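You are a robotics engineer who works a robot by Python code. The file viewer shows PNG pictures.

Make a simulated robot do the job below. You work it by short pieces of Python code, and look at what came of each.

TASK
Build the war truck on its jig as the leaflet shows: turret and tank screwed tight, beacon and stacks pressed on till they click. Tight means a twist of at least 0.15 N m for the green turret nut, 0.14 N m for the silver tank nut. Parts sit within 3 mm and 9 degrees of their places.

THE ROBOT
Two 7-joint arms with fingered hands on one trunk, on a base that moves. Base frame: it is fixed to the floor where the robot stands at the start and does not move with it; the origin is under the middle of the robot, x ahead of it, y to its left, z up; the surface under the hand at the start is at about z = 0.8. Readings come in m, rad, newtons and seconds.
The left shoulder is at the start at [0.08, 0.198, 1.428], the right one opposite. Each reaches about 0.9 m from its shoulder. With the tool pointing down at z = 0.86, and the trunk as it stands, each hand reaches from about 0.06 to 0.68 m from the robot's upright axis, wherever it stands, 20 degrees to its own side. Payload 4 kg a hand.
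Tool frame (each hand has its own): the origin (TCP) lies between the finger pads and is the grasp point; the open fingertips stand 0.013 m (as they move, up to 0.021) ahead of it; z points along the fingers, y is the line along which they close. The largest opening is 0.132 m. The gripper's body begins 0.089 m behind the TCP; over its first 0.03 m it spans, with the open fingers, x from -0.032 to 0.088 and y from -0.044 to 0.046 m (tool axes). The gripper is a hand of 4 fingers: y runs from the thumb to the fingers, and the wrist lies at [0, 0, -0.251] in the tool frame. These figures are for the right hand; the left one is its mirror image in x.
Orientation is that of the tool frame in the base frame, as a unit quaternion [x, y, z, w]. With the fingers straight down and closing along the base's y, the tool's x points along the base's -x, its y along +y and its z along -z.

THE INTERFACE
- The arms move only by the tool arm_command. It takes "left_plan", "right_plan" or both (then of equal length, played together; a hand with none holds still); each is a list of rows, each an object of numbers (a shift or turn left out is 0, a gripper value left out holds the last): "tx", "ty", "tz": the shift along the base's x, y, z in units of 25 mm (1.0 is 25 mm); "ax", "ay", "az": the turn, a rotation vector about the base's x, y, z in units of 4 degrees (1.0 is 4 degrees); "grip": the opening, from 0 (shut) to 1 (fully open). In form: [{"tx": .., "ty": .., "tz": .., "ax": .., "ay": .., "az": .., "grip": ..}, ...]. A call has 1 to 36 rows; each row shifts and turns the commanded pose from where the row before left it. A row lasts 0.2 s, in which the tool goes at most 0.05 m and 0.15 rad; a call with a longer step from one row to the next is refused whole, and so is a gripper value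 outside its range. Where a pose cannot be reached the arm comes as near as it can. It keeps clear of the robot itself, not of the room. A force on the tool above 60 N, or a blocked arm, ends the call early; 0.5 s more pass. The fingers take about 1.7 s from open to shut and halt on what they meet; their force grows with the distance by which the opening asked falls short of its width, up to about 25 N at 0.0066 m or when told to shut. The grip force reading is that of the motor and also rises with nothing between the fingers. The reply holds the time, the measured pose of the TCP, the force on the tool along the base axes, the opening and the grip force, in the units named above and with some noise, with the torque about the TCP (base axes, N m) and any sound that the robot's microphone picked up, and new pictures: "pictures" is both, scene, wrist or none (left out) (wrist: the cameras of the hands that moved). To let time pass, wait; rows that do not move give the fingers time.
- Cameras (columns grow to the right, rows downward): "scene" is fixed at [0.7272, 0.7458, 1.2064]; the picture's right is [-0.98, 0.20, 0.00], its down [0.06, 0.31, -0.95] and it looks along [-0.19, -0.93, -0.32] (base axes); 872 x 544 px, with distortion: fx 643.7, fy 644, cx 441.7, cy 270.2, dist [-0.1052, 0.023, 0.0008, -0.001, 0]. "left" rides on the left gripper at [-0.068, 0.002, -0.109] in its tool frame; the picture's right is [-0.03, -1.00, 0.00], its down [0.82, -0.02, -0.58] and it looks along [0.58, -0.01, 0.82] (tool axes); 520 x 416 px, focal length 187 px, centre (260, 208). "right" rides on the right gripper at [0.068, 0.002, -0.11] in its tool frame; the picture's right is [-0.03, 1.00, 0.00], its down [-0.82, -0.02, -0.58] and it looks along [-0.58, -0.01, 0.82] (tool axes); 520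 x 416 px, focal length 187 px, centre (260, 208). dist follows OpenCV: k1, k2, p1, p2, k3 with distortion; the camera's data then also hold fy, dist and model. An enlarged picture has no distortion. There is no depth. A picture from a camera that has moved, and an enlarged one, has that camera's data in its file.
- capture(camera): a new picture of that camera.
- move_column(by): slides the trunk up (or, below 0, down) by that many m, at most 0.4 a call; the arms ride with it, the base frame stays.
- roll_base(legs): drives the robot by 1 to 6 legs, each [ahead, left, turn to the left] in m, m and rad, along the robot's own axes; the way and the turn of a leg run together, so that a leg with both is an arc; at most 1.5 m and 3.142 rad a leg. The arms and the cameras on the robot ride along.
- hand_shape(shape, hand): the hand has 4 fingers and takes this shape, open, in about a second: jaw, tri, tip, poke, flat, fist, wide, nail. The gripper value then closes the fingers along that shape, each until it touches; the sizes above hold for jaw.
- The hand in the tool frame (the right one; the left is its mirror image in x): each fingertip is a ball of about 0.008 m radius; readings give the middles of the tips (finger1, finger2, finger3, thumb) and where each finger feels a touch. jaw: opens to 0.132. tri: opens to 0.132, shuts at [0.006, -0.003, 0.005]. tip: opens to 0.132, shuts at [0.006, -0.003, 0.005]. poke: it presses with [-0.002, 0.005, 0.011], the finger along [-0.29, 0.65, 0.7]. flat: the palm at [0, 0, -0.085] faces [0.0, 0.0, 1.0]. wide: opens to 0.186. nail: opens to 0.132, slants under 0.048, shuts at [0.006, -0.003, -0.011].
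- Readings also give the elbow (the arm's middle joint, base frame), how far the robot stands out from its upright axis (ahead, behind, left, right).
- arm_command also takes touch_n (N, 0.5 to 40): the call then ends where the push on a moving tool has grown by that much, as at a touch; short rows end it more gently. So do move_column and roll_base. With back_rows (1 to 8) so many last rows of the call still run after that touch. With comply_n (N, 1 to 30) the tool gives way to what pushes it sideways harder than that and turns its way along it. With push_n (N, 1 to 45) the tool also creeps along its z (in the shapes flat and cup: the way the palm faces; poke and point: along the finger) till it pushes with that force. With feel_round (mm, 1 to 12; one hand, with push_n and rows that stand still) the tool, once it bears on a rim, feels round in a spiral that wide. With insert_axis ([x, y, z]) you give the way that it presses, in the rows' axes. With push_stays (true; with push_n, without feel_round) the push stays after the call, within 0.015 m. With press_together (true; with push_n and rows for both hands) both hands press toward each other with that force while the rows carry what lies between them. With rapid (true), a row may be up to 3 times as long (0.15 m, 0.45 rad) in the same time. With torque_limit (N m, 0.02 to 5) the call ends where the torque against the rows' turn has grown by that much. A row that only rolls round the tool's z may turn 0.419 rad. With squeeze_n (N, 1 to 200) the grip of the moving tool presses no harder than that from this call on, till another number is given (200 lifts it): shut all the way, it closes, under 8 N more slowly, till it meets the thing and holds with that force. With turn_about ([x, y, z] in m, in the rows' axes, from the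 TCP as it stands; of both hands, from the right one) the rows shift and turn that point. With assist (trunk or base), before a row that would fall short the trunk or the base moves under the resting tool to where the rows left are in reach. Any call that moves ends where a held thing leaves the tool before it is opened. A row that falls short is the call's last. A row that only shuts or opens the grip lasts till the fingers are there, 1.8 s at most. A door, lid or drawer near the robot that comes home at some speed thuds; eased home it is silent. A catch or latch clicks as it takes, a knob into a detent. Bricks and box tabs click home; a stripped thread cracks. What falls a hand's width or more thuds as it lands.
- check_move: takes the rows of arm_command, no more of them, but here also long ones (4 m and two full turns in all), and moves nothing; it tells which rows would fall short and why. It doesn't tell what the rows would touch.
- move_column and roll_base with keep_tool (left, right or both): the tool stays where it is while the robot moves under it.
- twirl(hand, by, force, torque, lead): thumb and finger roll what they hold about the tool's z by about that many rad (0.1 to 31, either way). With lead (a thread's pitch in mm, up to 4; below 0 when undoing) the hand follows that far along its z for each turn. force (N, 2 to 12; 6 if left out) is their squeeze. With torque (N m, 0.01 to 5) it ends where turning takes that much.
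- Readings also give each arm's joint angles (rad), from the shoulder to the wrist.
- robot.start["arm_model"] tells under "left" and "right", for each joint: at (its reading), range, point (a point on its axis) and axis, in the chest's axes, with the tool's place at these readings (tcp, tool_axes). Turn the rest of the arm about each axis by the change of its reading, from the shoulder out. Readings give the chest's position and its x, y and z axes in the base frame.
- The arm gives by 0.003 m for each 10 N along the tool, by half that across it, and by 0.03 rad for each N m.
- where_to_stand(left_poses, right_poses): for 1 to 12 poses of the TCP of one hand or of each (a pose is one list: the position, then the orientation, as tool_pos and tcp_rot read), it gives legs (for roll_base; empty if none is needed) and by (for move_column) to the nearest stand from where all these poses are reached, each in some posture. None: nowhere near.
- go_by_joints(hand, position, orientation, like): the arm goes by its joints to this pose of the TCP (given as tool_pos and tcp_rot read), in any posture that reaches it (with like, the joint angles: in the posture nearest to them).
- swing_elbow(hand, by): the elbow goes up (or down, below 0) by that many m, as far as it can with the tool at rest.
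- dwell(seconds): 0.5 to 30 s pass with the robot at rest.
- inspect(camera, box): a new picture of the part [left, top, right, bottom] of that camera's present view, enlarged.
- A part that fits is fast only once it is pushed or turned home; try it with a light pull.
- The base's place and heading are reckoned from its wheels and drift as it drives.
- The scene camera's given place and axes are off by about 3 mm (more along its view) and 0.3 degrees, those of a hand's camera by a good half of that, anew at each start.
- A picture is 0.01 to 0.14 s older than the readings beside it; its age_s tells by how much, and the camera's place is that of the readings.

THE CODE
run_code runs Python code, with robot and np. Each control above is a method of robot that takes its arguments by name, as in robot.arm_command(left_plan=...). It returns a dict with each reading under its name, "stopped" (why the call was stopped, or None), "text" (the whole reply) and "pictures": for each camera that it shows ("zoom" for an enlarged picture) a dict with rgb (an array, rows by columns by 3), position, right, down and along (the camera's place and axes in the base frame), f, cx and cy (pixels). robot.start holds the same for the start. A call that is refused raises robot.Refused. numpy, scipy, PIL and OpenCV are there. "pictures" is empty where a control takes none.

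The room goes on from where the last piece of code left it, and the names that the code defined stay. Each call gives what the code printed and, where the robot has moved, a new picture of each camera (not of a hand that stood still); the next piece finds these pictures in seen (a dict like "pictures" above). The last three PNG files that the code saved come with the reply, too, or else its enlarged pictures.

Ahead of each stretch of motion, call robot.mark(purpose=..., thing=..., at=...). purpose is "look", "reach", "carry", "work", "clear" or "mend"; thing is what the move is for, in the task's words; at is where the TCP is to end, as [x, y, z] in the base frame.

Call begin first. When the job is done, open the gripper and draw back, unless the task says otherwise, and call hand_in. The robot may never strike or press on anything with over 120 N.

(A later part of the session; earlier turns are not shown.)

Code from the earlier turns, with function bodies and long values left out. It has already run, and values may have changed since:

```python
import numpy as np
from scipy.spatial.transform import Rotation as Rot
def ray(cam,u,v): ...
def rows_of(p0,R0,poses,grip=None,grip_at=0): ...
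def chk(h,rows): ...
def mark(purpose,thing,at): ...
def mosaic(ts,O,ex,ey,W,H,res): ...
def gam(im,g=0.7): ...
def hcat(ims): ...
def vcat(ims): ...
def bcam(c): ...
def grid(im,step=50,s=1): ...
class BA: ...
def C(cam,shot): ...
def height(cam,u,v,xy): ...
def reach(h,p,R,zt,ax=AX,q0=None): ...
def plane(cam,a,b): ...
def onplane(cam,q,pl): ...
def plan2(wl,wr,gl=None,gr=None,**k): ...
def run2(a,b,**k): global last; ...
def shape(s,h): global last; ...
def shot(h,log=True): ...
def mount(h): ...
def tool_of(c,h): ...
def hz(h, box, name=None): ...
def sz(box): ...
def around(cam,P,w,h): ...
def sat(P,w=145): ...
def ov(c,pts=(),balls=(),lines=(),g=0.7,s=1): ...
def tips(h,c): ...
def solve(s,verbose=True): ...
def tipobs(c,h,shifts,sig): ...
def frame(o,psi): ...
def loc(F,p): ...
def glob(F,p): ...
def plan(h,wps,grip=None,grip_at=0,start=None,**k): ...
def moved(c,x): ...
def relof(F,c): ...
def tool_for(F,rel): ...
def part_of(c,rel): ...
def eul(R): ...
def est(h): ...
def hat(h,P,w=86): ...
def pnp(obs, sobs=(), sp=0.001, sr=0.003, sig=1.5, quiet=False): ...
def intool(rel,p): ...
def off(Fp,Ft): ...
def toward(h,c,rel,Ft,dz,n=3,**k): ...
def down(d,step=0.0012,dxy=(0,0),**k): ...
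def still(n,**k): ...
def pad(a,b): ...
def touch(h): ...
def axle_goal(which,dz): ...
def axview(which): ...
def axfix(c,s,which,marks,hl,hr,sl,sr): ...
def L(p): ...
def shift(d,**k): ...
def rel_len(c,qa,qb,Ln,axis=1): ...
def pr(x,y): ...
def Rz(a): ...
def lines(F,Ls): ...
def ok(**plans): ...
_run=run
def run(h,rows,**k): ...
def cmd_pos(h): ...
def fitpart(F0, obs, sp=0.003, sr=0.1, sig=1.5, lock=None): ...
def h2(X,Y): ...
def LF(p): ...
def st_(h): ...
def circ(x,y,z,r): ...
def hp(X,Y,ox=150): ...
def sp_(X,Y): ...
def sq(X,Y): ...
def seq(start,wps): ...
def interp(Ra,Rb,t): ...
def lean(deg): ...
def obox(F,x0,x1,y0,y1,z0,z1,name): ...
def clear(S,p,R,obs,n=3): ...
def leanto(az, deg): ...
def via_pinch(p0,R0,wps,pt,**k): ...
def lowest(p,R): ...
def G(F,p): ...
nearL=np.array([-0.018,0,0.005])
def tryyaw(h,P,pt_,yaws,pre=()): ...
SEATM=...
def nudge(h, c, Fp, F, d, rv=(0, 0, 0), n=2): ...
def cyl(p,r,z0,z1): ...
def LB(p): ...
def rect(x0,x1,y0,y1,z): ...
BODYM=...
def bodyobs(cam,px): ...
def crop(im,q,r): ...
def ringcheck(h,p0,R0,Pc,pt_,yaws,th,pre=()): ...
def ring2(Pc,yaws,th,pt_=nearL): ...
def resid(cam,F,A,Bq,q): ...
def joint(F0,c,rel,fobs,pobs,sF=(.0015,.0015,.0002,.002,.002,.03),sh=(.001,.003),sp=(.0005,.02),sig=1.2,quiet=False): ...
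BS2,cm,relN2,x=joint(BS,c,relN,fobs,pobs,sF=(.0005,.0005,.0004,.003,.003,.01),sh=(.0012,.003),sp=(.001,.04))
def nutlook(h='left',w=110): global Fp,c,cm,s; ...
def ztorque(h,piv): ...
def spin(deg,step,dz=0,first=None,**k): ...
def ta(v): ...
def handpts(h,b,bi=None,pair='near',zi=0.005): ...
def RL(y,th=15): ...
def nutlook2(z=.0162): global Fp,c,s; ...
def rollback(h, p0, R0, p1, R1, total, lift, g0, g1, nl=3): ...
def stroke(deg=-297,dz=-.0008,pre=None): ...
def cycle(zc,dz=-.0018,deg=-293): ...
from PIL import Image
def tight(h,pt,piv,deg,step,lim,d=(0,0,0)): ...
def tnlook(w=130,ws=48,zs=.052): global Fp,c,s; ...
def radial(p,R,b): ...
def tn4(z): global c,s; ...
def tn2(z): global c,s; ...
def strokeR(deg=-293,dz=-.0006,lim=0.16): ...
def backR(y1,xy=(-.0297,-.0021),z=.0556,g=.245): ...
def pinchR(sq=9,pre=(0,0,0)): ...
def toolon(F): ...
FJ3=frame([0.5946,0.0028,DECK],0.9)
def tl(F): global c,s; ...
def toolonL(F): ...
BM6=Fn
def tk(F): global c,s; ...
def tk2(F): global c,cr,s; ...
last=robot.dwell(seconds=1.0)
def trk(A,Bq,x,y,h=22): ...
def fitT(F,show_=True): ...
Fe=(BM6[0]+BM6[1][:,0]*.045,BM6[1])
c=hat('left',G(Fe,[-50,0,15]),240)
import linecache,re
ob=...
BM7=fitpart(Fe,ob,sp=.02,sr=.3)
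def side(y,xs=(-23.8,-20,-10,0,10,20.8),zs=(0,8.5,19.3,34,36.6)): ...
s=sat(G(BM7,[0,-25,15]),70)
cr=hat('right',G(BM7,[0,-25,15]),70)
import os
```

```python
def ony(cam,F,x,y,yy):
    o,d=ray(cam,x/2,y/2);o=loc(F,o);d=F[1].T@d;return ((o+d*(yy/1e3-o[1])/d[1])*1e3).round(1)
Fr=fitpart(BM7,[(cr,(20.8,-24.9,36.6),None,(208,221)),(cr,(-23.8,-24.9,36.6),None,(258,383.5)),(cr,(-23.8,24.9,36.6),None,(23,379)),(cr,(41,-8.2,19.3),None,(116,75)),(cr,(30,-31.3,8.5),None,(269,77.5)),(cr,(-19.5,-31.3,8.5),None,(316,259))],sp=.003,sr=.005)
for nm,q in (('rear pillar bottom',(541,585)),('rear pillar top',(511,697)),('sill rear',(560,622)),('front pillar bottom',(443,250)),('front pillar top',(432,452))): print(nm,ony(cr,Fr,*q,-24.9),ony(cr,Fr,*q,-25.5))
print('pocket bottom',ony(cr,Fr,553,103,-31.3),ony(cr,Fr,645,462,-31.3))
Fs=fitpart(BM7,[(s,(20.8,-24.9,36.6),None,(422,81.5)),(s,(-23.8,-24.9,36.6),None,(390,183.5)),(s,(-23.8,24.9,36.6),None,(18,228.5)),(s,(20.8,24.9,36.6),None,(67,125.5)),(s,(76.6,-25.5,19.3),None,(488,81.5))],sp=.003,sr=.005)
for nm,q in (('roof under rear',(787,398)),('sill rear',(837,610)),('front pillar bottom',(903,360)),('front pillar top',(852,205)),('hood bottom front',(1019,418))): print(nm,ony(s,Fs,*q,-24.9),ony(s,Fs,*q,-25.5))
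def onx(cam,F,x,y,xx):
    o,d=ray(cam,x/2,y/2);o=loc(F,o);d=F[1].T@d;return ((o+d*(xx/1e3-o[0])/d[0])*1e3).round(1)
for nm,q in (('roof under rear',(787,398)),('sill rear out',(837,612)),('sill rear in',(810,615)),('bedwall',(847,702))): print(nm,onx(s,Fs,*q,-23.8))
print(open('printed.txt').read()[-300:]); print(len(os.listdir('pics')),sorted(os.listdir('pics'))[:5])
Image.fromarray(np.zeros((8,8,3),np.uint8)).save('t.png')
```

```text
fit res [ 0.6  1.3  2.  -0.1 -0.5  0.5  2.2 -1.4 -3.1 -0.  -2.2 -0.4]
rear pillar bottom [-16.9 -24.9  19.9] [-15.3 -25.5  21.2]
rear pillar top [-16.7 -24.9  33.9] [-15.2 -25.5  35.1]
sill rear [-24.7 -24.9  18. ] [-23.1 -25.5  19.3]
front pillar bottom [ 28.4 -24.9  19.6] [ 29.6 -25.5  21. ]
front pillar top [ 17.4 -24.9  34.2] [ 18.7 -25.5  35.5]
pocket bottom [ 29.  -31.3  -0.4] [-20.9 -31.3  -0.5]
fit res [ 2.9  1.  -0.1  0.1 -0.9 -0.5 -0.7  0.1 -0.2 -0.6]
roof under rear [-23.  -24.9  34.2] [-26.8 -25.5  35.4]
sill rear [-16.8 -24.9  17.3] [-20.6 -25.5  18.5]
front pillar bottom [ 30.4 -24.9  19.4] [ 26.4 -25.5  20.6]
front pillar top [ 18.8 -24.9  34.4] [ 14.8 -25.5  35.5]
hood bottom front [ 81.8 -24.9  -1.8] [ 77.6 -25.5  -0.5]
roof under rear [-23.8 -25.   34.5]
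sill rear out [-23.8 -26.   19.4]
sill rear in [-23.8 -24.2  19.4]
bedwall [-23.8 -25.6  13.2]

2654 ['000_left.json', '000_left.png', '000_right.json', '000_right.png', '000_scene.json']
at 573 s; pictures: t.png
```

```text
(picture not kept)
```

```python
def leanback(F,deg):
    R=toolonL(F);return Rot.from_rotvec(R[:,1]*np.radians(-deg)).as_matrix()@R
def TRUCK(F):
    m=lambda *a:obox(F,*(np.array(a[:6])/1e3),a[6])
    return [m(-23.8,20.8,-24.9,24.9,34.3,36.6,'roof'),m(-23.8,-16.8,-24.9,24.9,0,34.3,'cab rear'),m(-23.8,76.6,-25.5,25.5,0,19.3,'sides'),m(-100,-23.8,-25.5,25.5,0,13.2,'bed'),
            m(-65,-43.3,-10.8,10.8,0,38.8,'tank'),m(-13,13,-13,13,36.6,50,'nut'),m(-3.2,3.2,-3.2,3.2,50,57,'peg'),m(-19.5,30,-31.3,31.3,0,8.5,'pockets'),m(-85,-26.5,-43,43,-16,11,'wheels'),m(36,63,-43,43,-16,11,'fwheels'),m(-84.5,-78.5,-3,3,0,17.6,'spare peg'),m(41,59,-8.2,8.2,19,30,'engine')]
p0,R0=st_('left');print('now',(loc(BM7,p0+R0@nearL)*1000).round(1))
Rw=leanback(BM7,3);pw=G(BM7,[-3,0,26.8])
ps=via_pinch(p0,R0,[(G(BM7,[-75,0,35]),leanback(BM7,9)),(G(BM7,[-40,0,29]),Rw),(pw,Rw)],nearL,speed=.014)
rows=[dict(grip=.43),]+rows_of(p0,R0,ps);print(len(rows),ok(left_plan=rows))
for p,R in ps: print((loc(BM7,p+R@nearL)*1000).round(1),clear(handpts('left',.0364),p,R,TRUCK(BM7)))
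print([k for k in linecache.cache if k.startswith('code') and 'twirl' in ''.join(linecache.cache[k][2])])
Image.fromarray(np.zeros((8,8,3),np.uint8)).save('t.png')
```

```text
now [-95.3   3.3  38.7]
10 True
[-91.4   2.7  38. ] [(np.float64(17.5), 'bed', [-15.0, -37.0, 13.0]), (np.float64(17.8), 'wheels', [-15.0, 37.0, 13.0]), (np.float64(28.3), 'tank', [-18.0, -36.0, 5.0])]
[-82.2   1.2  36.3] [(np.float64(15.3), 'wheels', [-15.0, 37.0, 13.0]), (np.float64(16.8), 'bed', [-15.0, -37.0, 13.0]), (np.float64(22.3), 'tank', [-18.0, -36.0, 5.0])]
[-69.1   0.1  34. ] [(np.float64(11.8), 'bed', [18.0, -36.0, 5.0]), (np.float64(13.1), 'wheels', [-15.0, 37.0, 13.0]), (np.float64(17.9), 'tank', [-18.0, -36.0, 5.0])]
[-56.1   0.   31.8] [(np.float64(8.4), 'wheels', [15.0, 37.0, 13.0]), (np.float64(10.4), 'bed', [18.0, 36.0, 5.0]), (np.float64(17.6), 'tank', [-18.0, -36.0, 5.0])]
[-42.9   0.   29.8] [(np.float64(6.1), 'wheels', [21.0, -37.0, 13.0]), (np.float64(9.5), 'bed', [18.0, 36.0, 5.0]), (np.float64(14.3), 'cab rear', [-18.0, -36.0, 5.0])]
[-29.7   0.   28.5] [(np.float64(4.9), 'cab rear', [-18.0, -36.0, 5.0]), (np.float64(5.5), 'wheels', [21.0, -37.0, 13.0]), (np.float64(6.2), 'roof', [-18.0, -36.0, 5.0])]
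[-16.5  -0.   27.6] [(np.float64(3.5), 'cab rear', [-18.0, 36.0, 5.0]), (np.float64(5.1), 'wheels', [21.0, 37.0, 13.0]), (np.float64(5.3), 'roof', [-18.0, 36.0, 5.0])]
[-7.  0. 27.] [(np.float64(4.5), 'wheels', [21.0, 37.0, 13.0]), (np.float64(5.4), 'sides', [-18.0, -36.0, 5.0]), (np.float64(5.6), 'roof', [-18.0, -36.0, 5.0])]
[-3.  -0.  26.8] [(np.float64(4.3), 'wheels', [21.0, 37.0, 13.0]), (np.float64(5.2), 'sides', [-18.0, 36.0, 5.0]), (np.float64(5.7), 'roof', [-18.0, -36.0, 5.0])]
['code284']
at 573 s; pictures: scene, t.png
```

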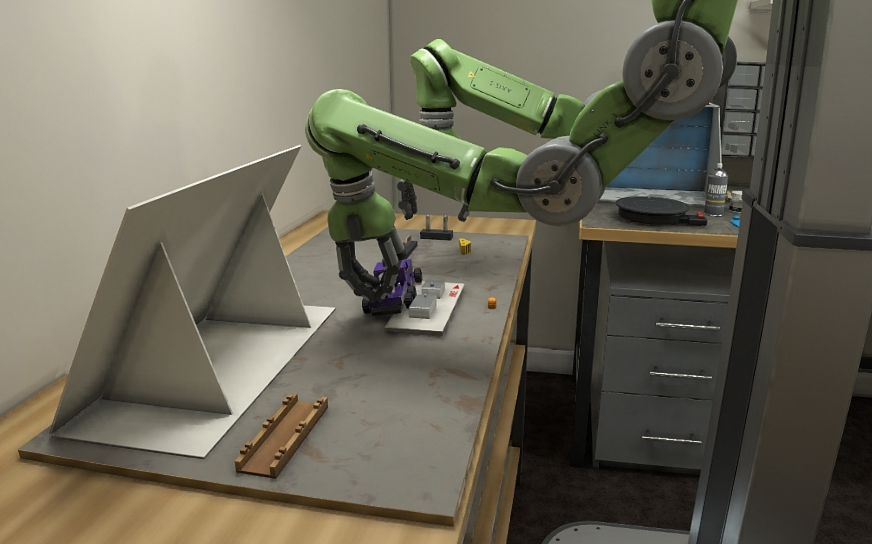

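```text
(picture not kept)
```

```python
rows=[dict(grip=.45),]+rows_of(p0,R0,ps)
mark('mend','war truck',ps[-1][0]);run('left',rows+still(1),touch_n=3,squeeze_n=3);touch('left')
def tw(F):
    global c,s,cr
    c=hat('left',G(F,[0,0,25]),260);s=sat(G(F,[-10,0,22]),100);cr=hat('right',G(F,[0,0,22]),110);Bl=[(t,.008) for t in tips('left',c)]
    ov(c,s=2,g=.65,balls=Bl,lines=lines(F,BODYM[:3])).save('a.png');ov(s,s=2,g=.65,balls=Bl,lines=lines(F,BODYM[:1])).save('b.png');ov(cr,s=2,g=.65,balls=Bl,lines=lines(F,BODYM[:3])).save('c.png')
    print('pinch in body',(loc(F,c['tp']+c['tR']@nearL)*1000).round(1),'cmd',(loc(F,cmd_pos('left')+c['tR']@nearL)*1000).round(1))
tw(BM7)
```

```text
t 578.5 stopped: None
left [0.6621 0.017  0.8642] yaw,pitch,roll [-81.    6.8  -3.5] F [ 0.2  0.7 -1. ] M [ 0.01 -0.01 -0.02] w 0.0585 gf 0.1 q [-0.43  0.38  0.22  1.19  2.35  2.38  2.85]
["left joints allow a turn about the tool's z of: [5.934, -0.175]"]
[[-0.0181, 0.0365, 0.005], [0.0182, 0.0379, 0.0051], [0.0176, -0.0363, 0.0066], [-0.0187, -0.0372, 0.0055]] []
pinch in body [-2.5  0.1 26.3] cmd [-3.1 -0.6 26.9]
at 578 s; pictures: scene, left, a.png, b.png, c.png
```

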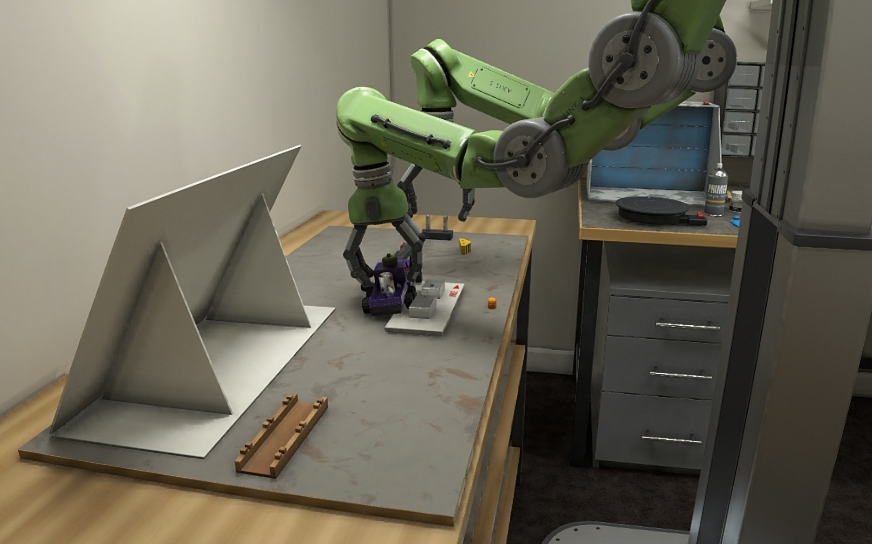

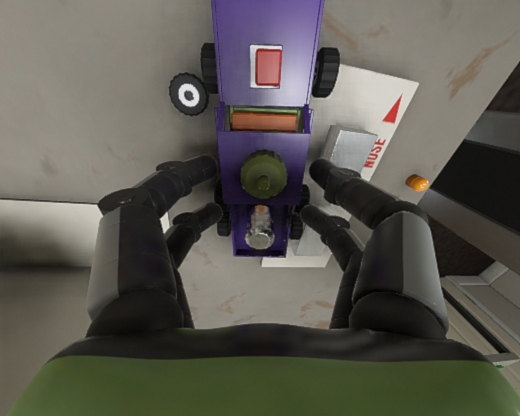

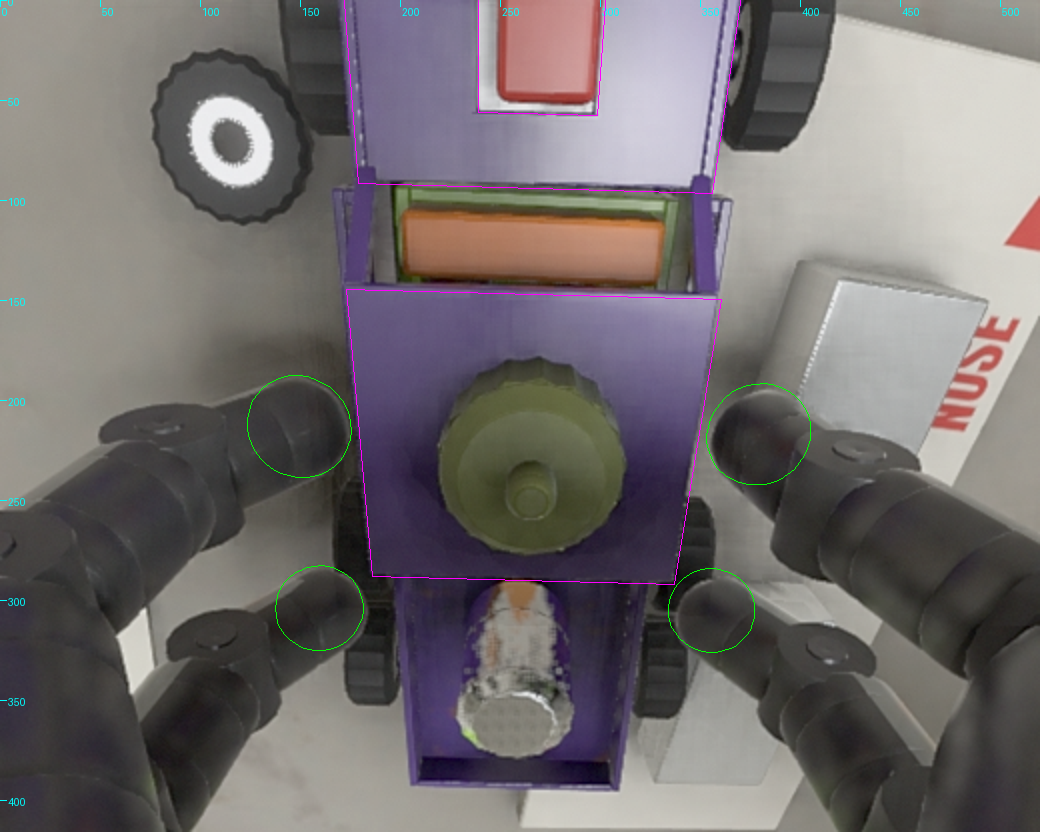

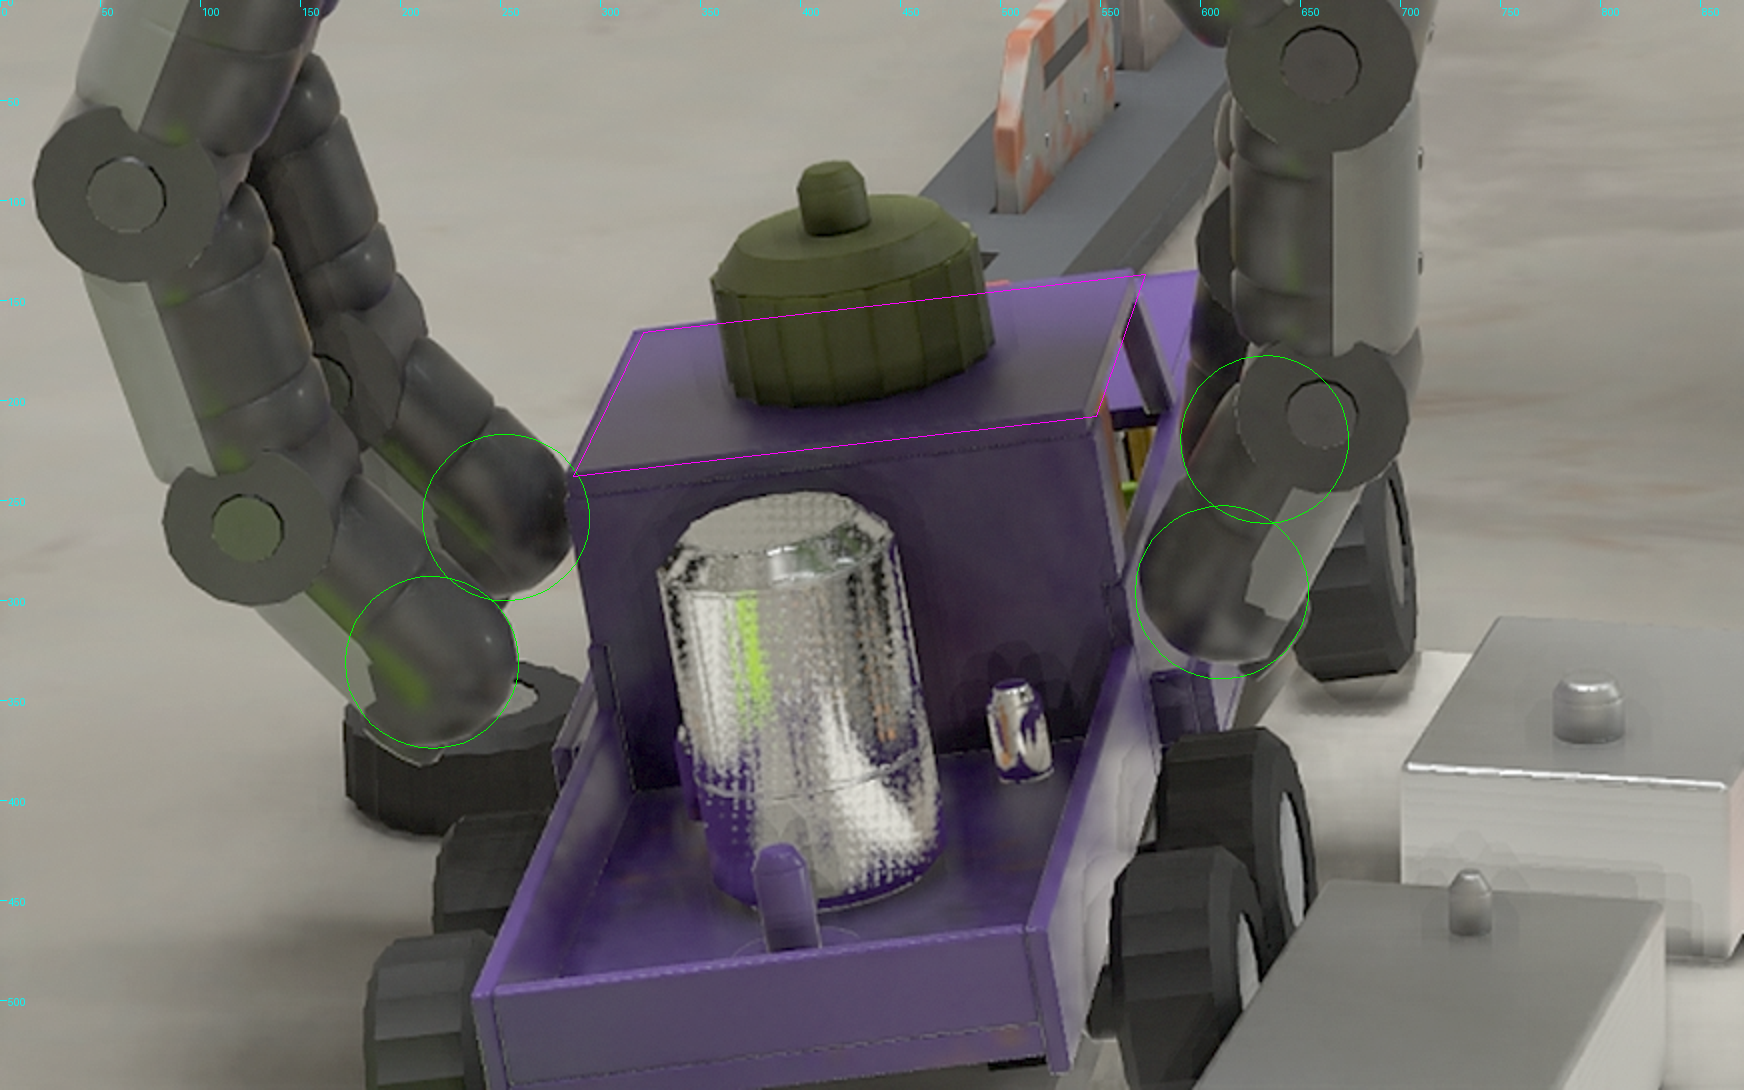

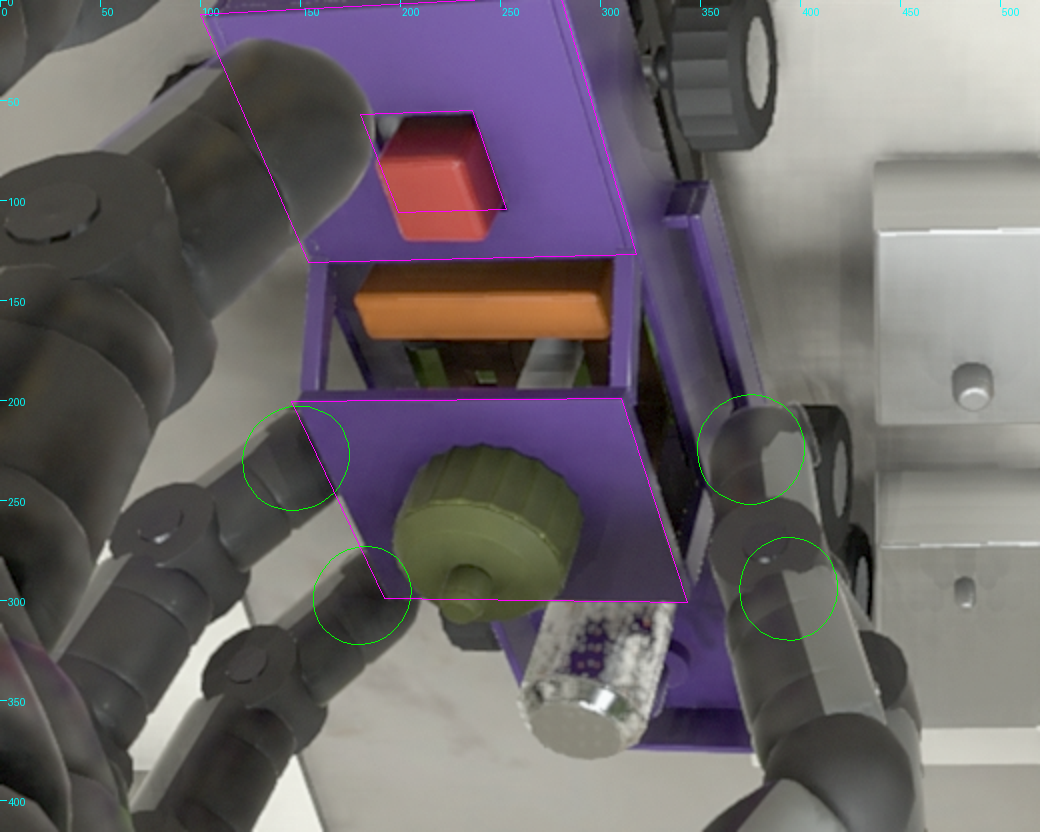

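```python
_run('left',[dict(grip=.35),dict(grip=.285),{},{},{}],squeeze_n=3);touch('left');print(last['left_mean force'])
tw(BM7)
```

```text
t 580.5 stopped: None
left [0.6618 0.0165 0.8643] yaw,pitch,roll [-81.    7.   -3.6] F [-0.3  1.4 -0.2] M [-0.02  0.02  0.02] w 0.0353 gf 0.6 q [-0.43  0.38  0.22  1.19  2.36  2.38  2.85]
["left joints allow a turn about the tool's z of: [5.934, -0.175]"]
[[-0.0177, 0.0267, 0.0055], [0.0181, 0.0264, 0.0057], [0.018, -0.0247, 0.004], [-0.0186, -0.0255, 0.0046]] ['left_touch: [[-0.0183, 0.026, 0.0089], -, -, [-0.0185, -0.0243, 0.0026]]']
[0.13, 0.13, 0.02]
pinch in body [-2.  -0.3 26.4] cmd [-2.8 -0.8 26.8]
at 581 s; pictures: scene, left, a.png, b.png, c.png
```

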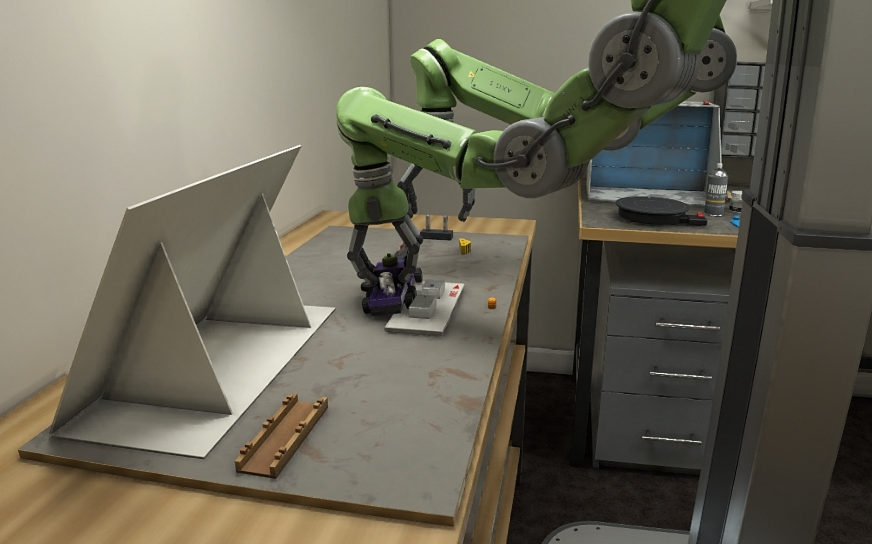

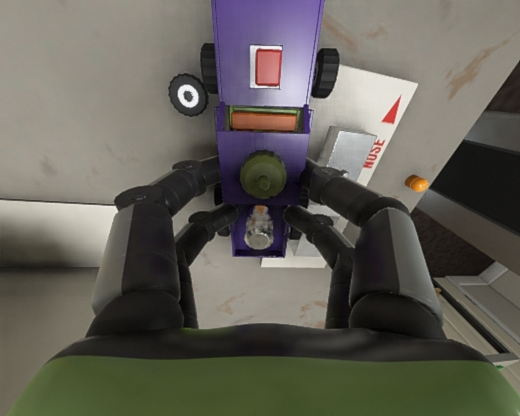

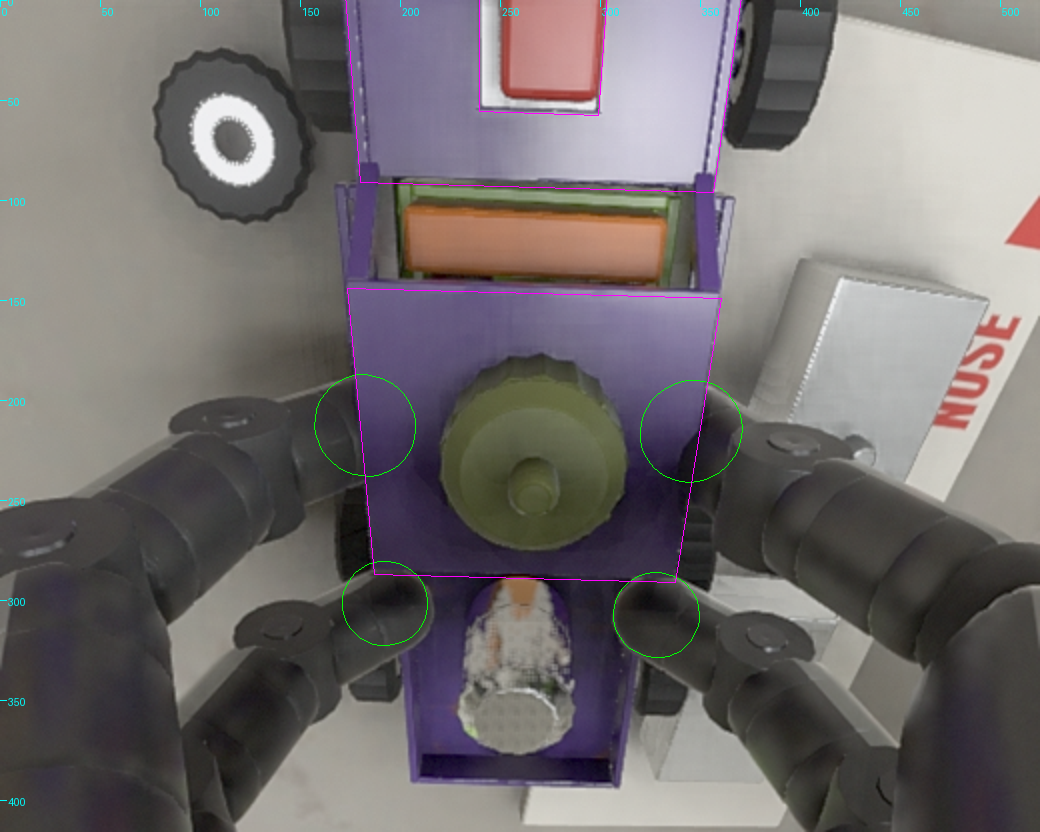

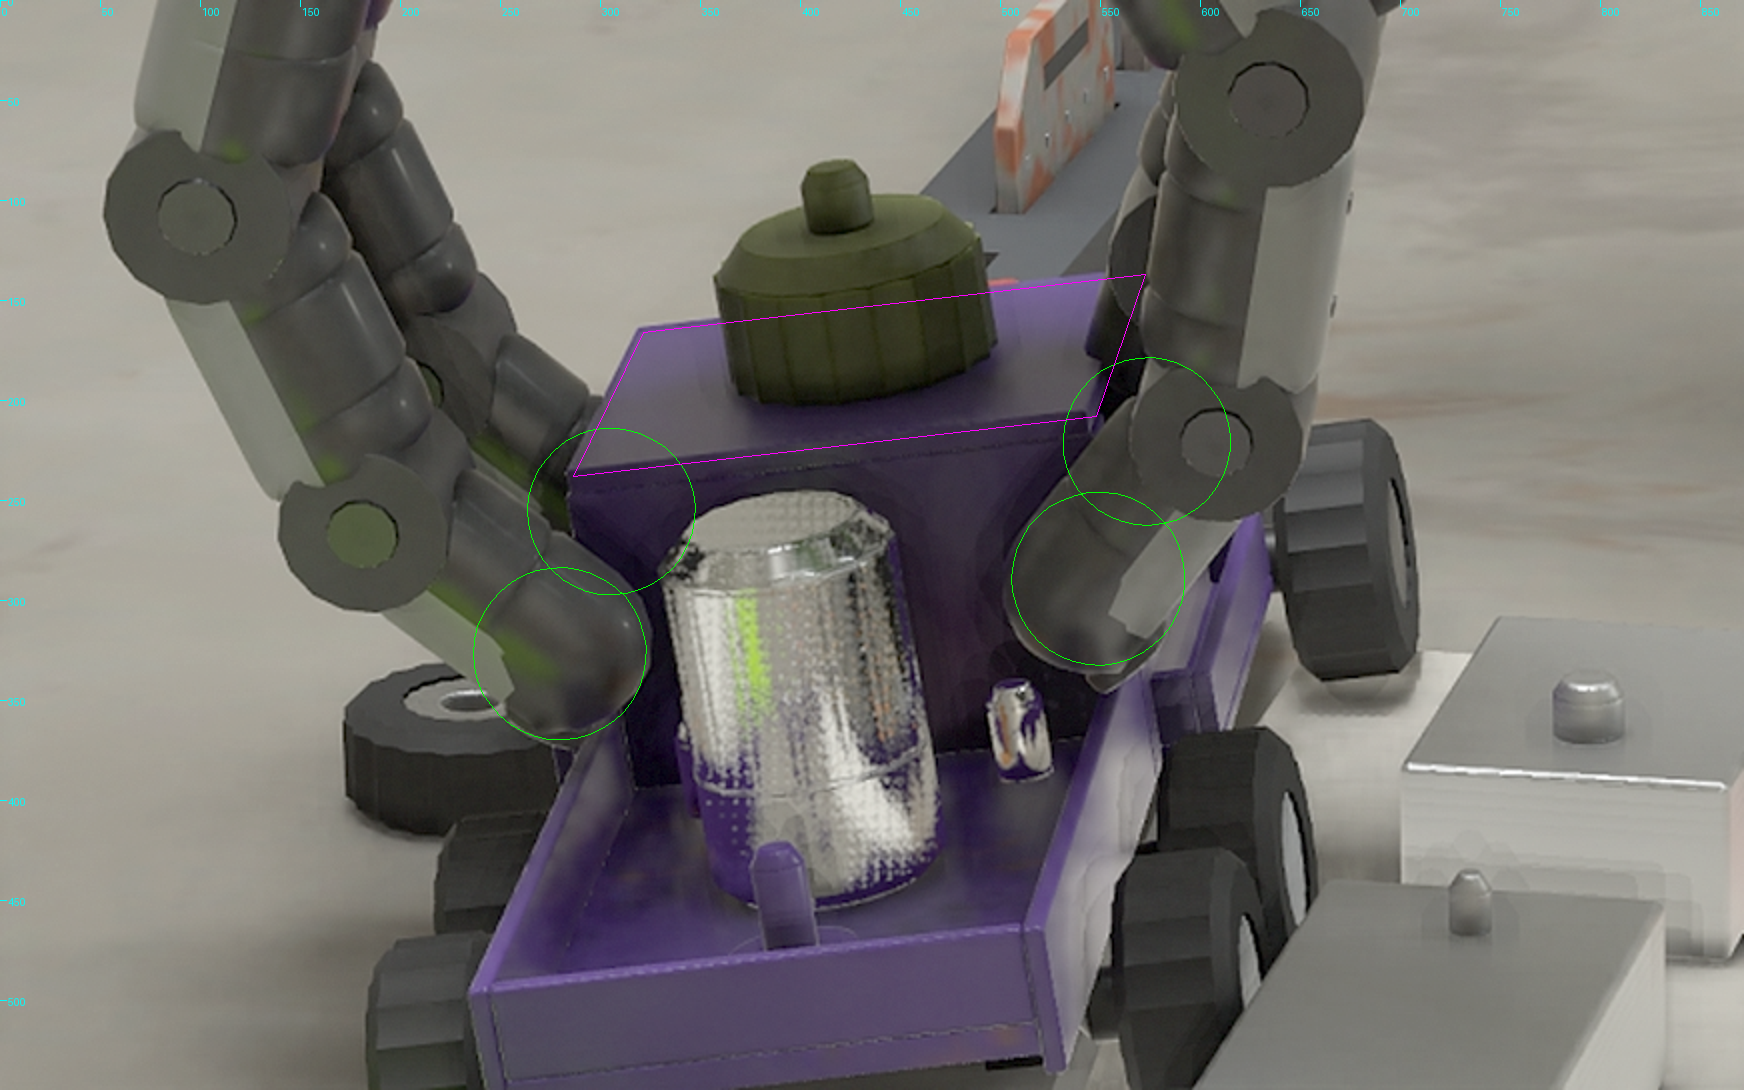

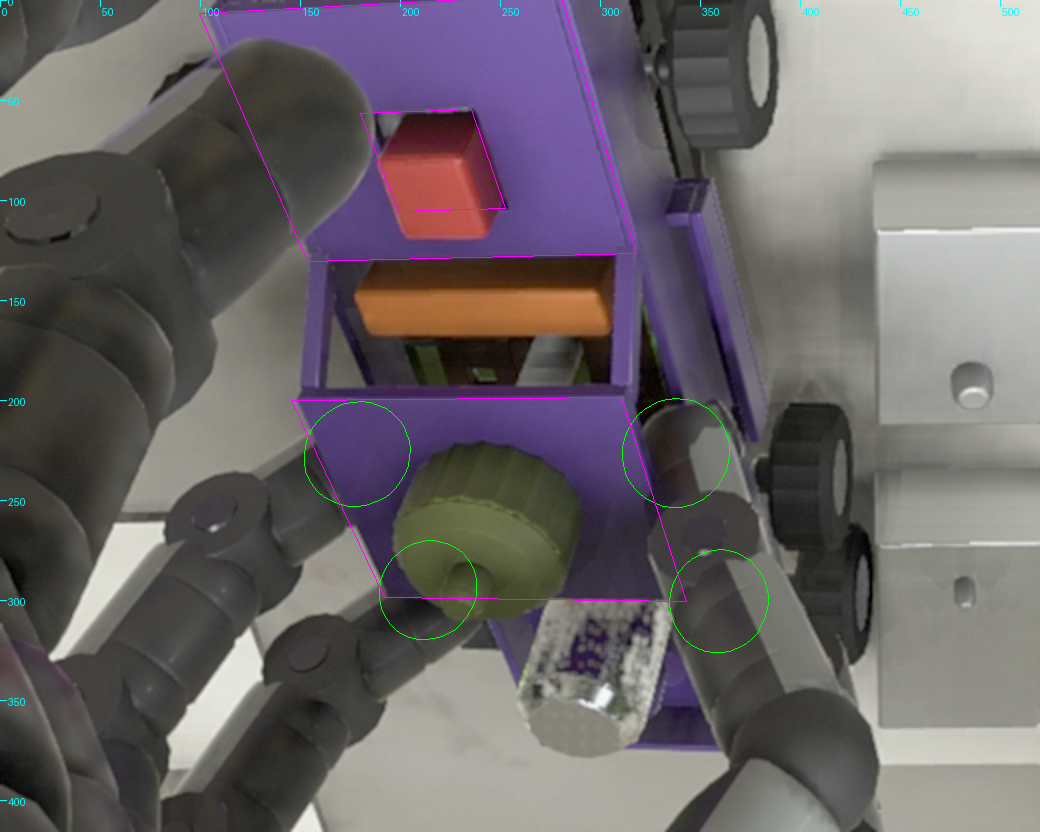

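```python
mark('mend','war truck',G(FJ3,[-51,0,40]))
rows=[shift(BM7[1][:,2]*d) for d in(.001,.0015,.002,.002,.0015,.001)]+still(3)
run('left',rows);touch('left');print(last['left_mean force'])
Fe=(BM7[0]+BM7[1][:,2]*.007,BM7[1]);tw(Fe)
s=sat(G(Fe,[-20,0,10]),140);ov(s,s=2,g=.65,lines=lines(Fe,BODYM[:3])).save('b.png')
```

```text
t 582.5 stopped: None
left [0.662  0.0171 0.8725] yaw,pitch,roll [-81.1   7.   -3.4] F [-0.2  0.1 -2.1] M [ 0.03  0.06 -0.01] w 0.0357 gf 0.4 q [-0.43  0.38  0.24  1.19  2.33  2.42  2.83]
["left joints allow a turn about the tool's z of: [5.934, -0.175]"]
[[-0.0178, 0.0277, 0.0062], [0.0182, 0.0251, 0.0046], [0.0178, -0.024, 0.0049], [-0.0179, -0.0269, 0.006]] ['left_touch: [[-0.0192, 0.0271, 0.0007], -, -, [-0.0184, -0.0233, 0.0052]]']
[-0.03, -0.32, -3.18]
pinch in body [-2.  -0.9 27.9] cmd [-2.8 -0.5 28.8]
at 583 s; pictures: scene, left, a.png, c.png, b.png
```

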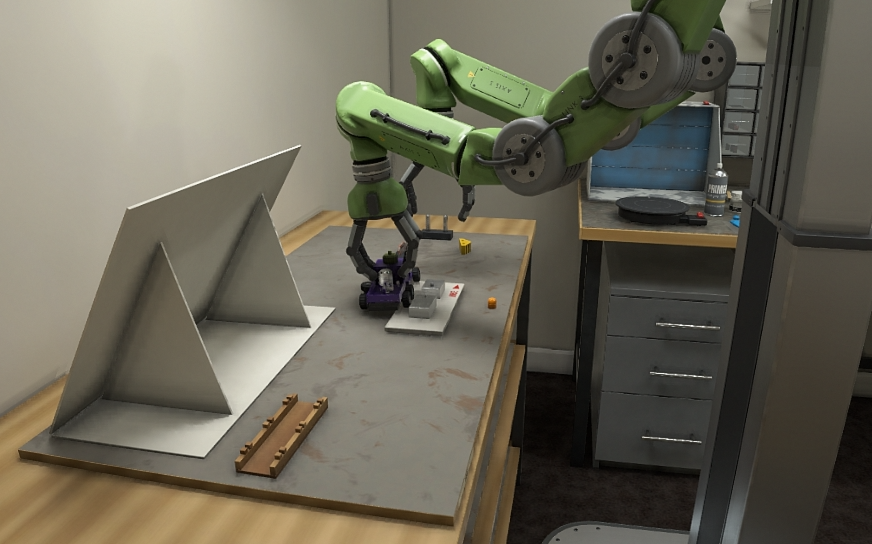

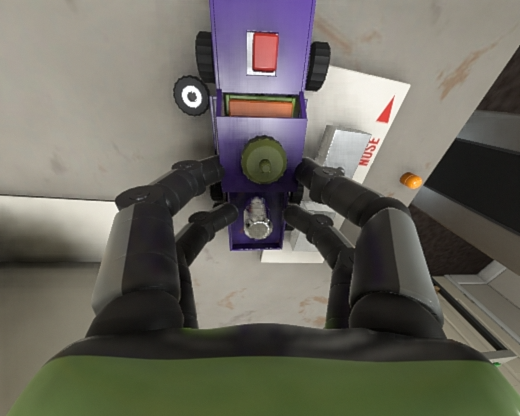

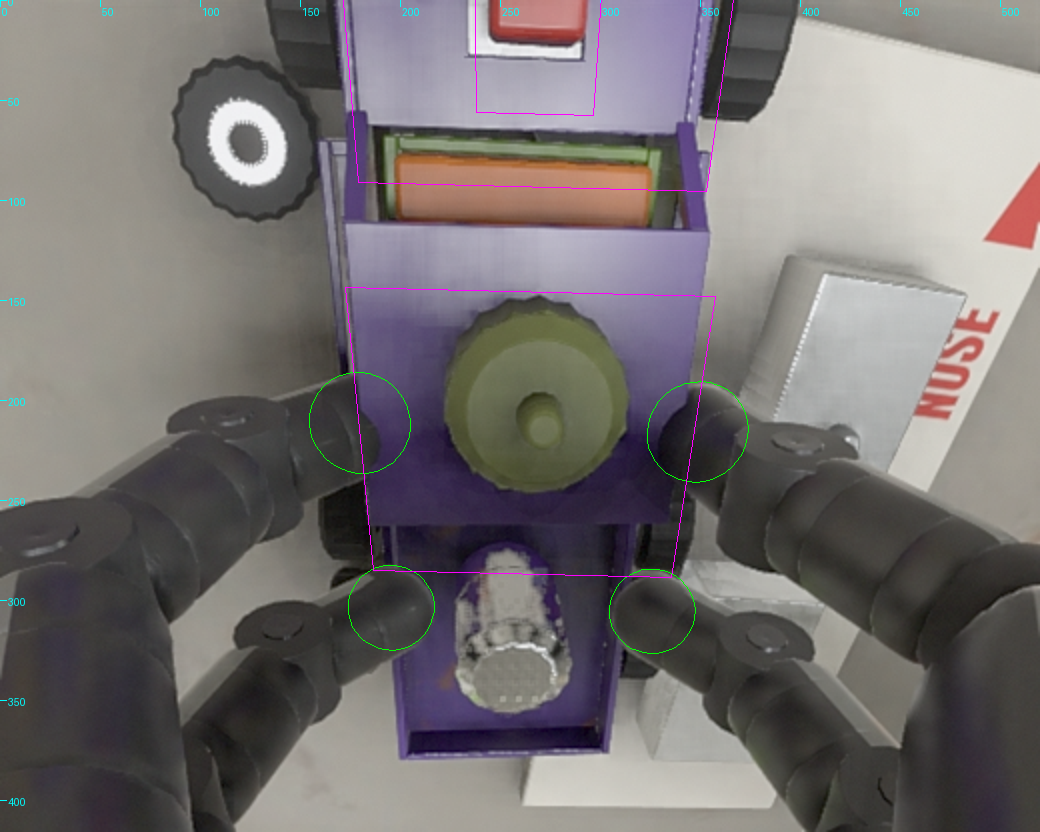

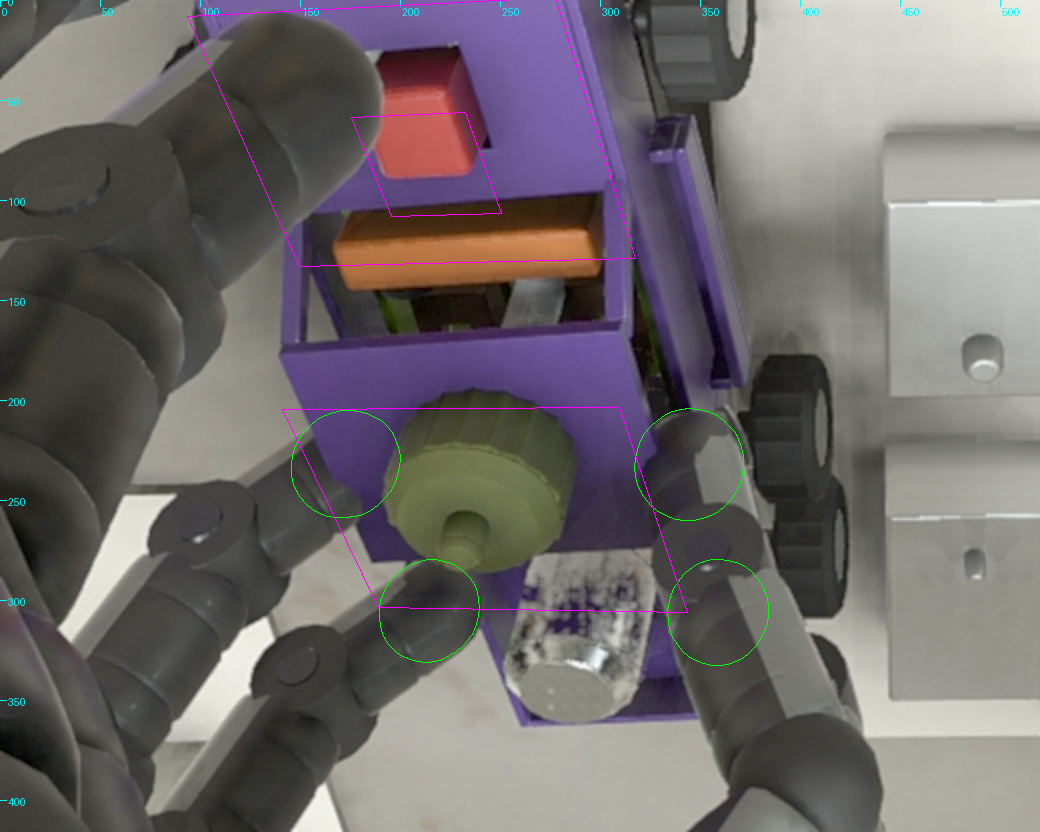

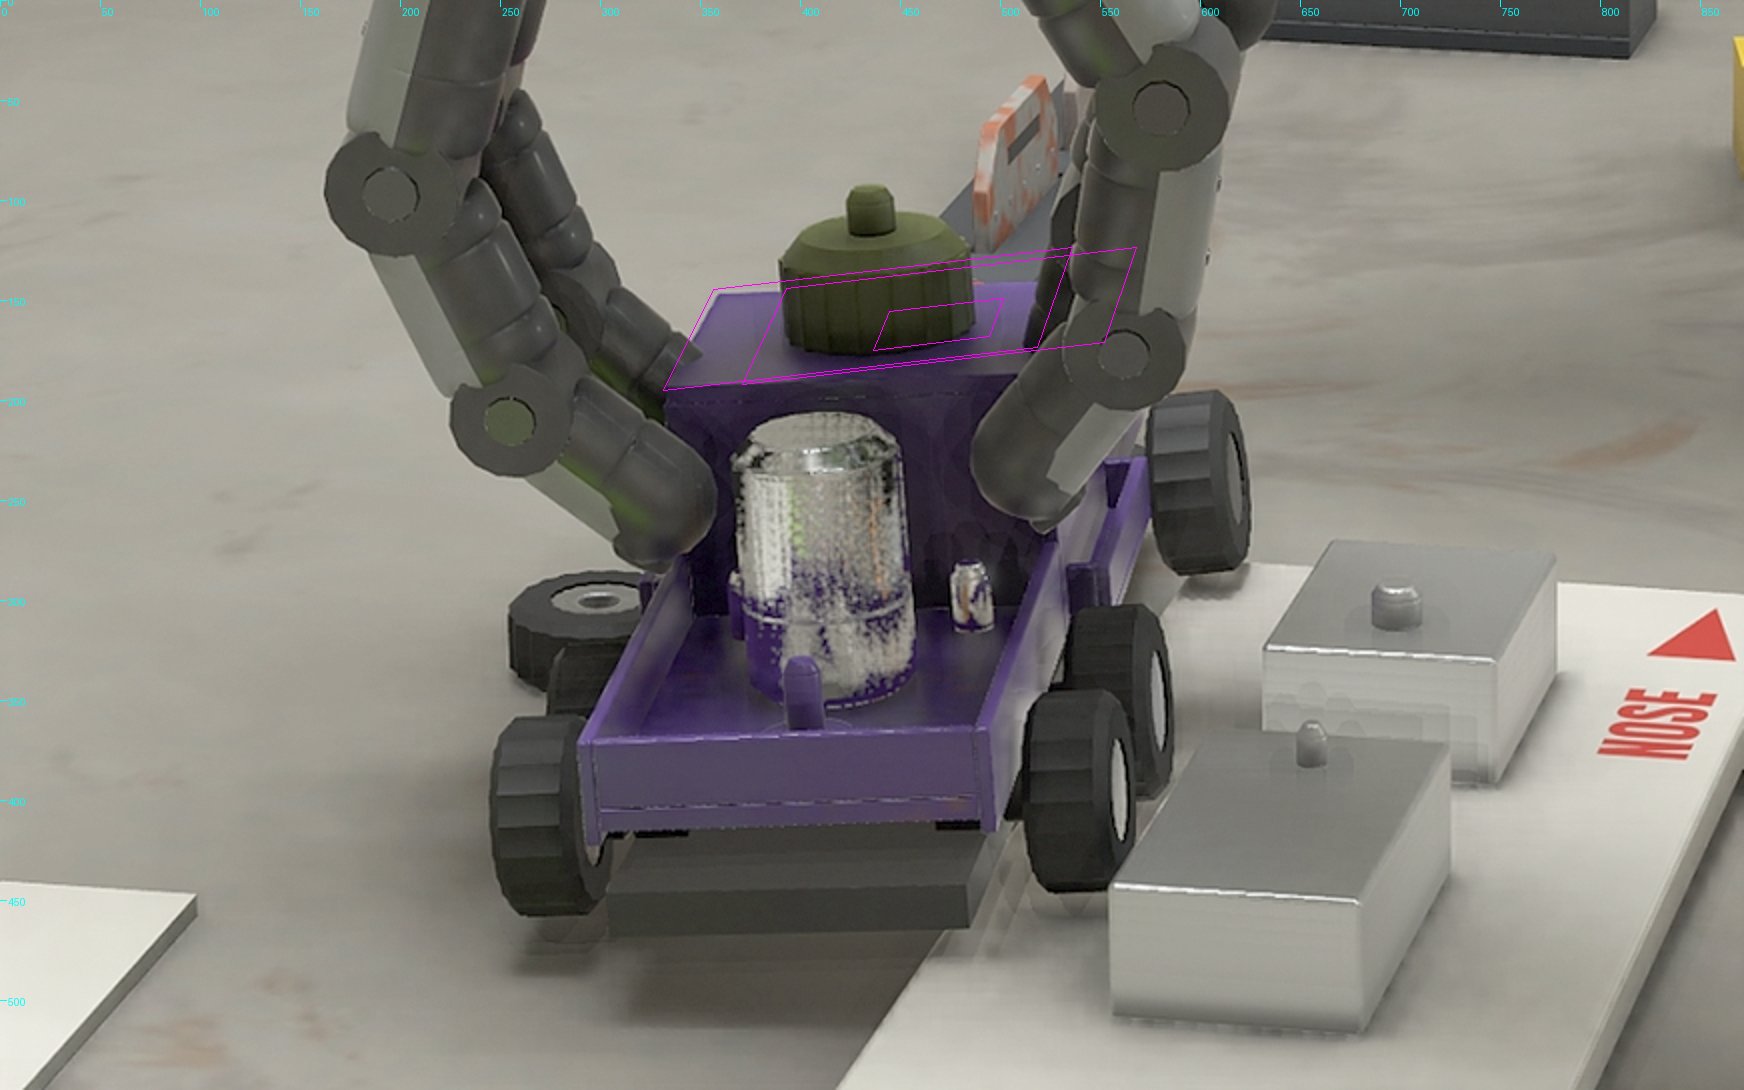

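```python
ob=[(c,(20.8,24.9,36.6),None,(172.5,111.5)),(c,(20.8,-24.9,36.6),None,(354.5,116.5)),(c,(-23.8,24.9,36.6),None,(184,262)),(c,(-23.8,-24.9,36.6),None,(336,263)),(c,(41,8.2,19.3),None,(234,28)),(c,(41,-8.2,19.3),None,(291,29.5)),(c,(-100,25.5,13),None,(199,379)),(c,(-100,-25.5,13),None,(304,376)),
(s,(-23.8,24.9,36.6),None,(333,193)),(s,(20.8,24.9,36.6),None,(358.5,147)),(s,(-100,25.5,13),None,(289,371.5)),(s,(-100,-25.5,13),None,(494.5,365)),(s,(30,-31.3,8.5),None,(573,229)),
(cr,(20.8,24.9,36.6),None,(140,176)),(cr,(20.8,-24.9,36.6),None,(310.5,165)),(cr,(-23.8,24.9,36.6),None,(186,280)),(cr,(41,-8.2,19.3),None,(246,74)),(cr,(30,-31.3,8.5),None,(344,79))]
Fh=fitpart(Fe,ob,sp=.02,sr=.3);off(Fh,BM7);print(np.degrees(Rot.from_matrix(FJ3[1].T@Fh[1]).as_rotvec()))
for t in tips('left',c): print((loc(Fh,t)*1000).round(1))
for nm,q in (('FR wheel bottom',(49.6,-38,-16)),('FL',(49.6,38,-16)),('RR',(-71.4,-38,-16)),('RL',(-71.4,38,-16))): print(nm,G(Fh,q))
Bl=[(t,.008) for t in tips('left',c)]
cz=hat('right',G(Fh,[-10,-25,28]),50);ov(cz,s=2,g=.55).save('a.png')
sz_=sat(G(Fh,[-10,10,28]),60);ov(sz_,s=2,g=.55).save('b.png');print(last['time'])
```

```text
fit res [-0.3 -0.2  0.6  0.1  0.2  0.2 -2.5 -1.1  0.1 -0.6  0.9  0.5  0.3  2.7 -1.1  3.1  2.5  1.   4.   1.3  1.2  0.7 -0.4  0.5  3.1  0.  -3.5  1.1 -1.2
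  1.2 -3.2  2.6  0.6 -0.3 -3.5 -4. ]
part vs place: mm [6.15 3.26 2.42] deg [ 4.46  1.67 -0.59]
[-3.4222  1.769   7.1432]
[-9.3 25.9 29.2]
[-45.3  23.   28.3]
[-44.6 -26.   31.6]
[ -8.9 -28.6  33.4]
FR wheel bottom [ 0.634  -0.0627  0.8202]
FL [ 0.7091 -0.052   0.8158]
RR [0.6171 0.057  0.8244]
RL [0.6923 0.0677 0.82  ]
582.5
at 583 s; pictures: a.png, b.png
```

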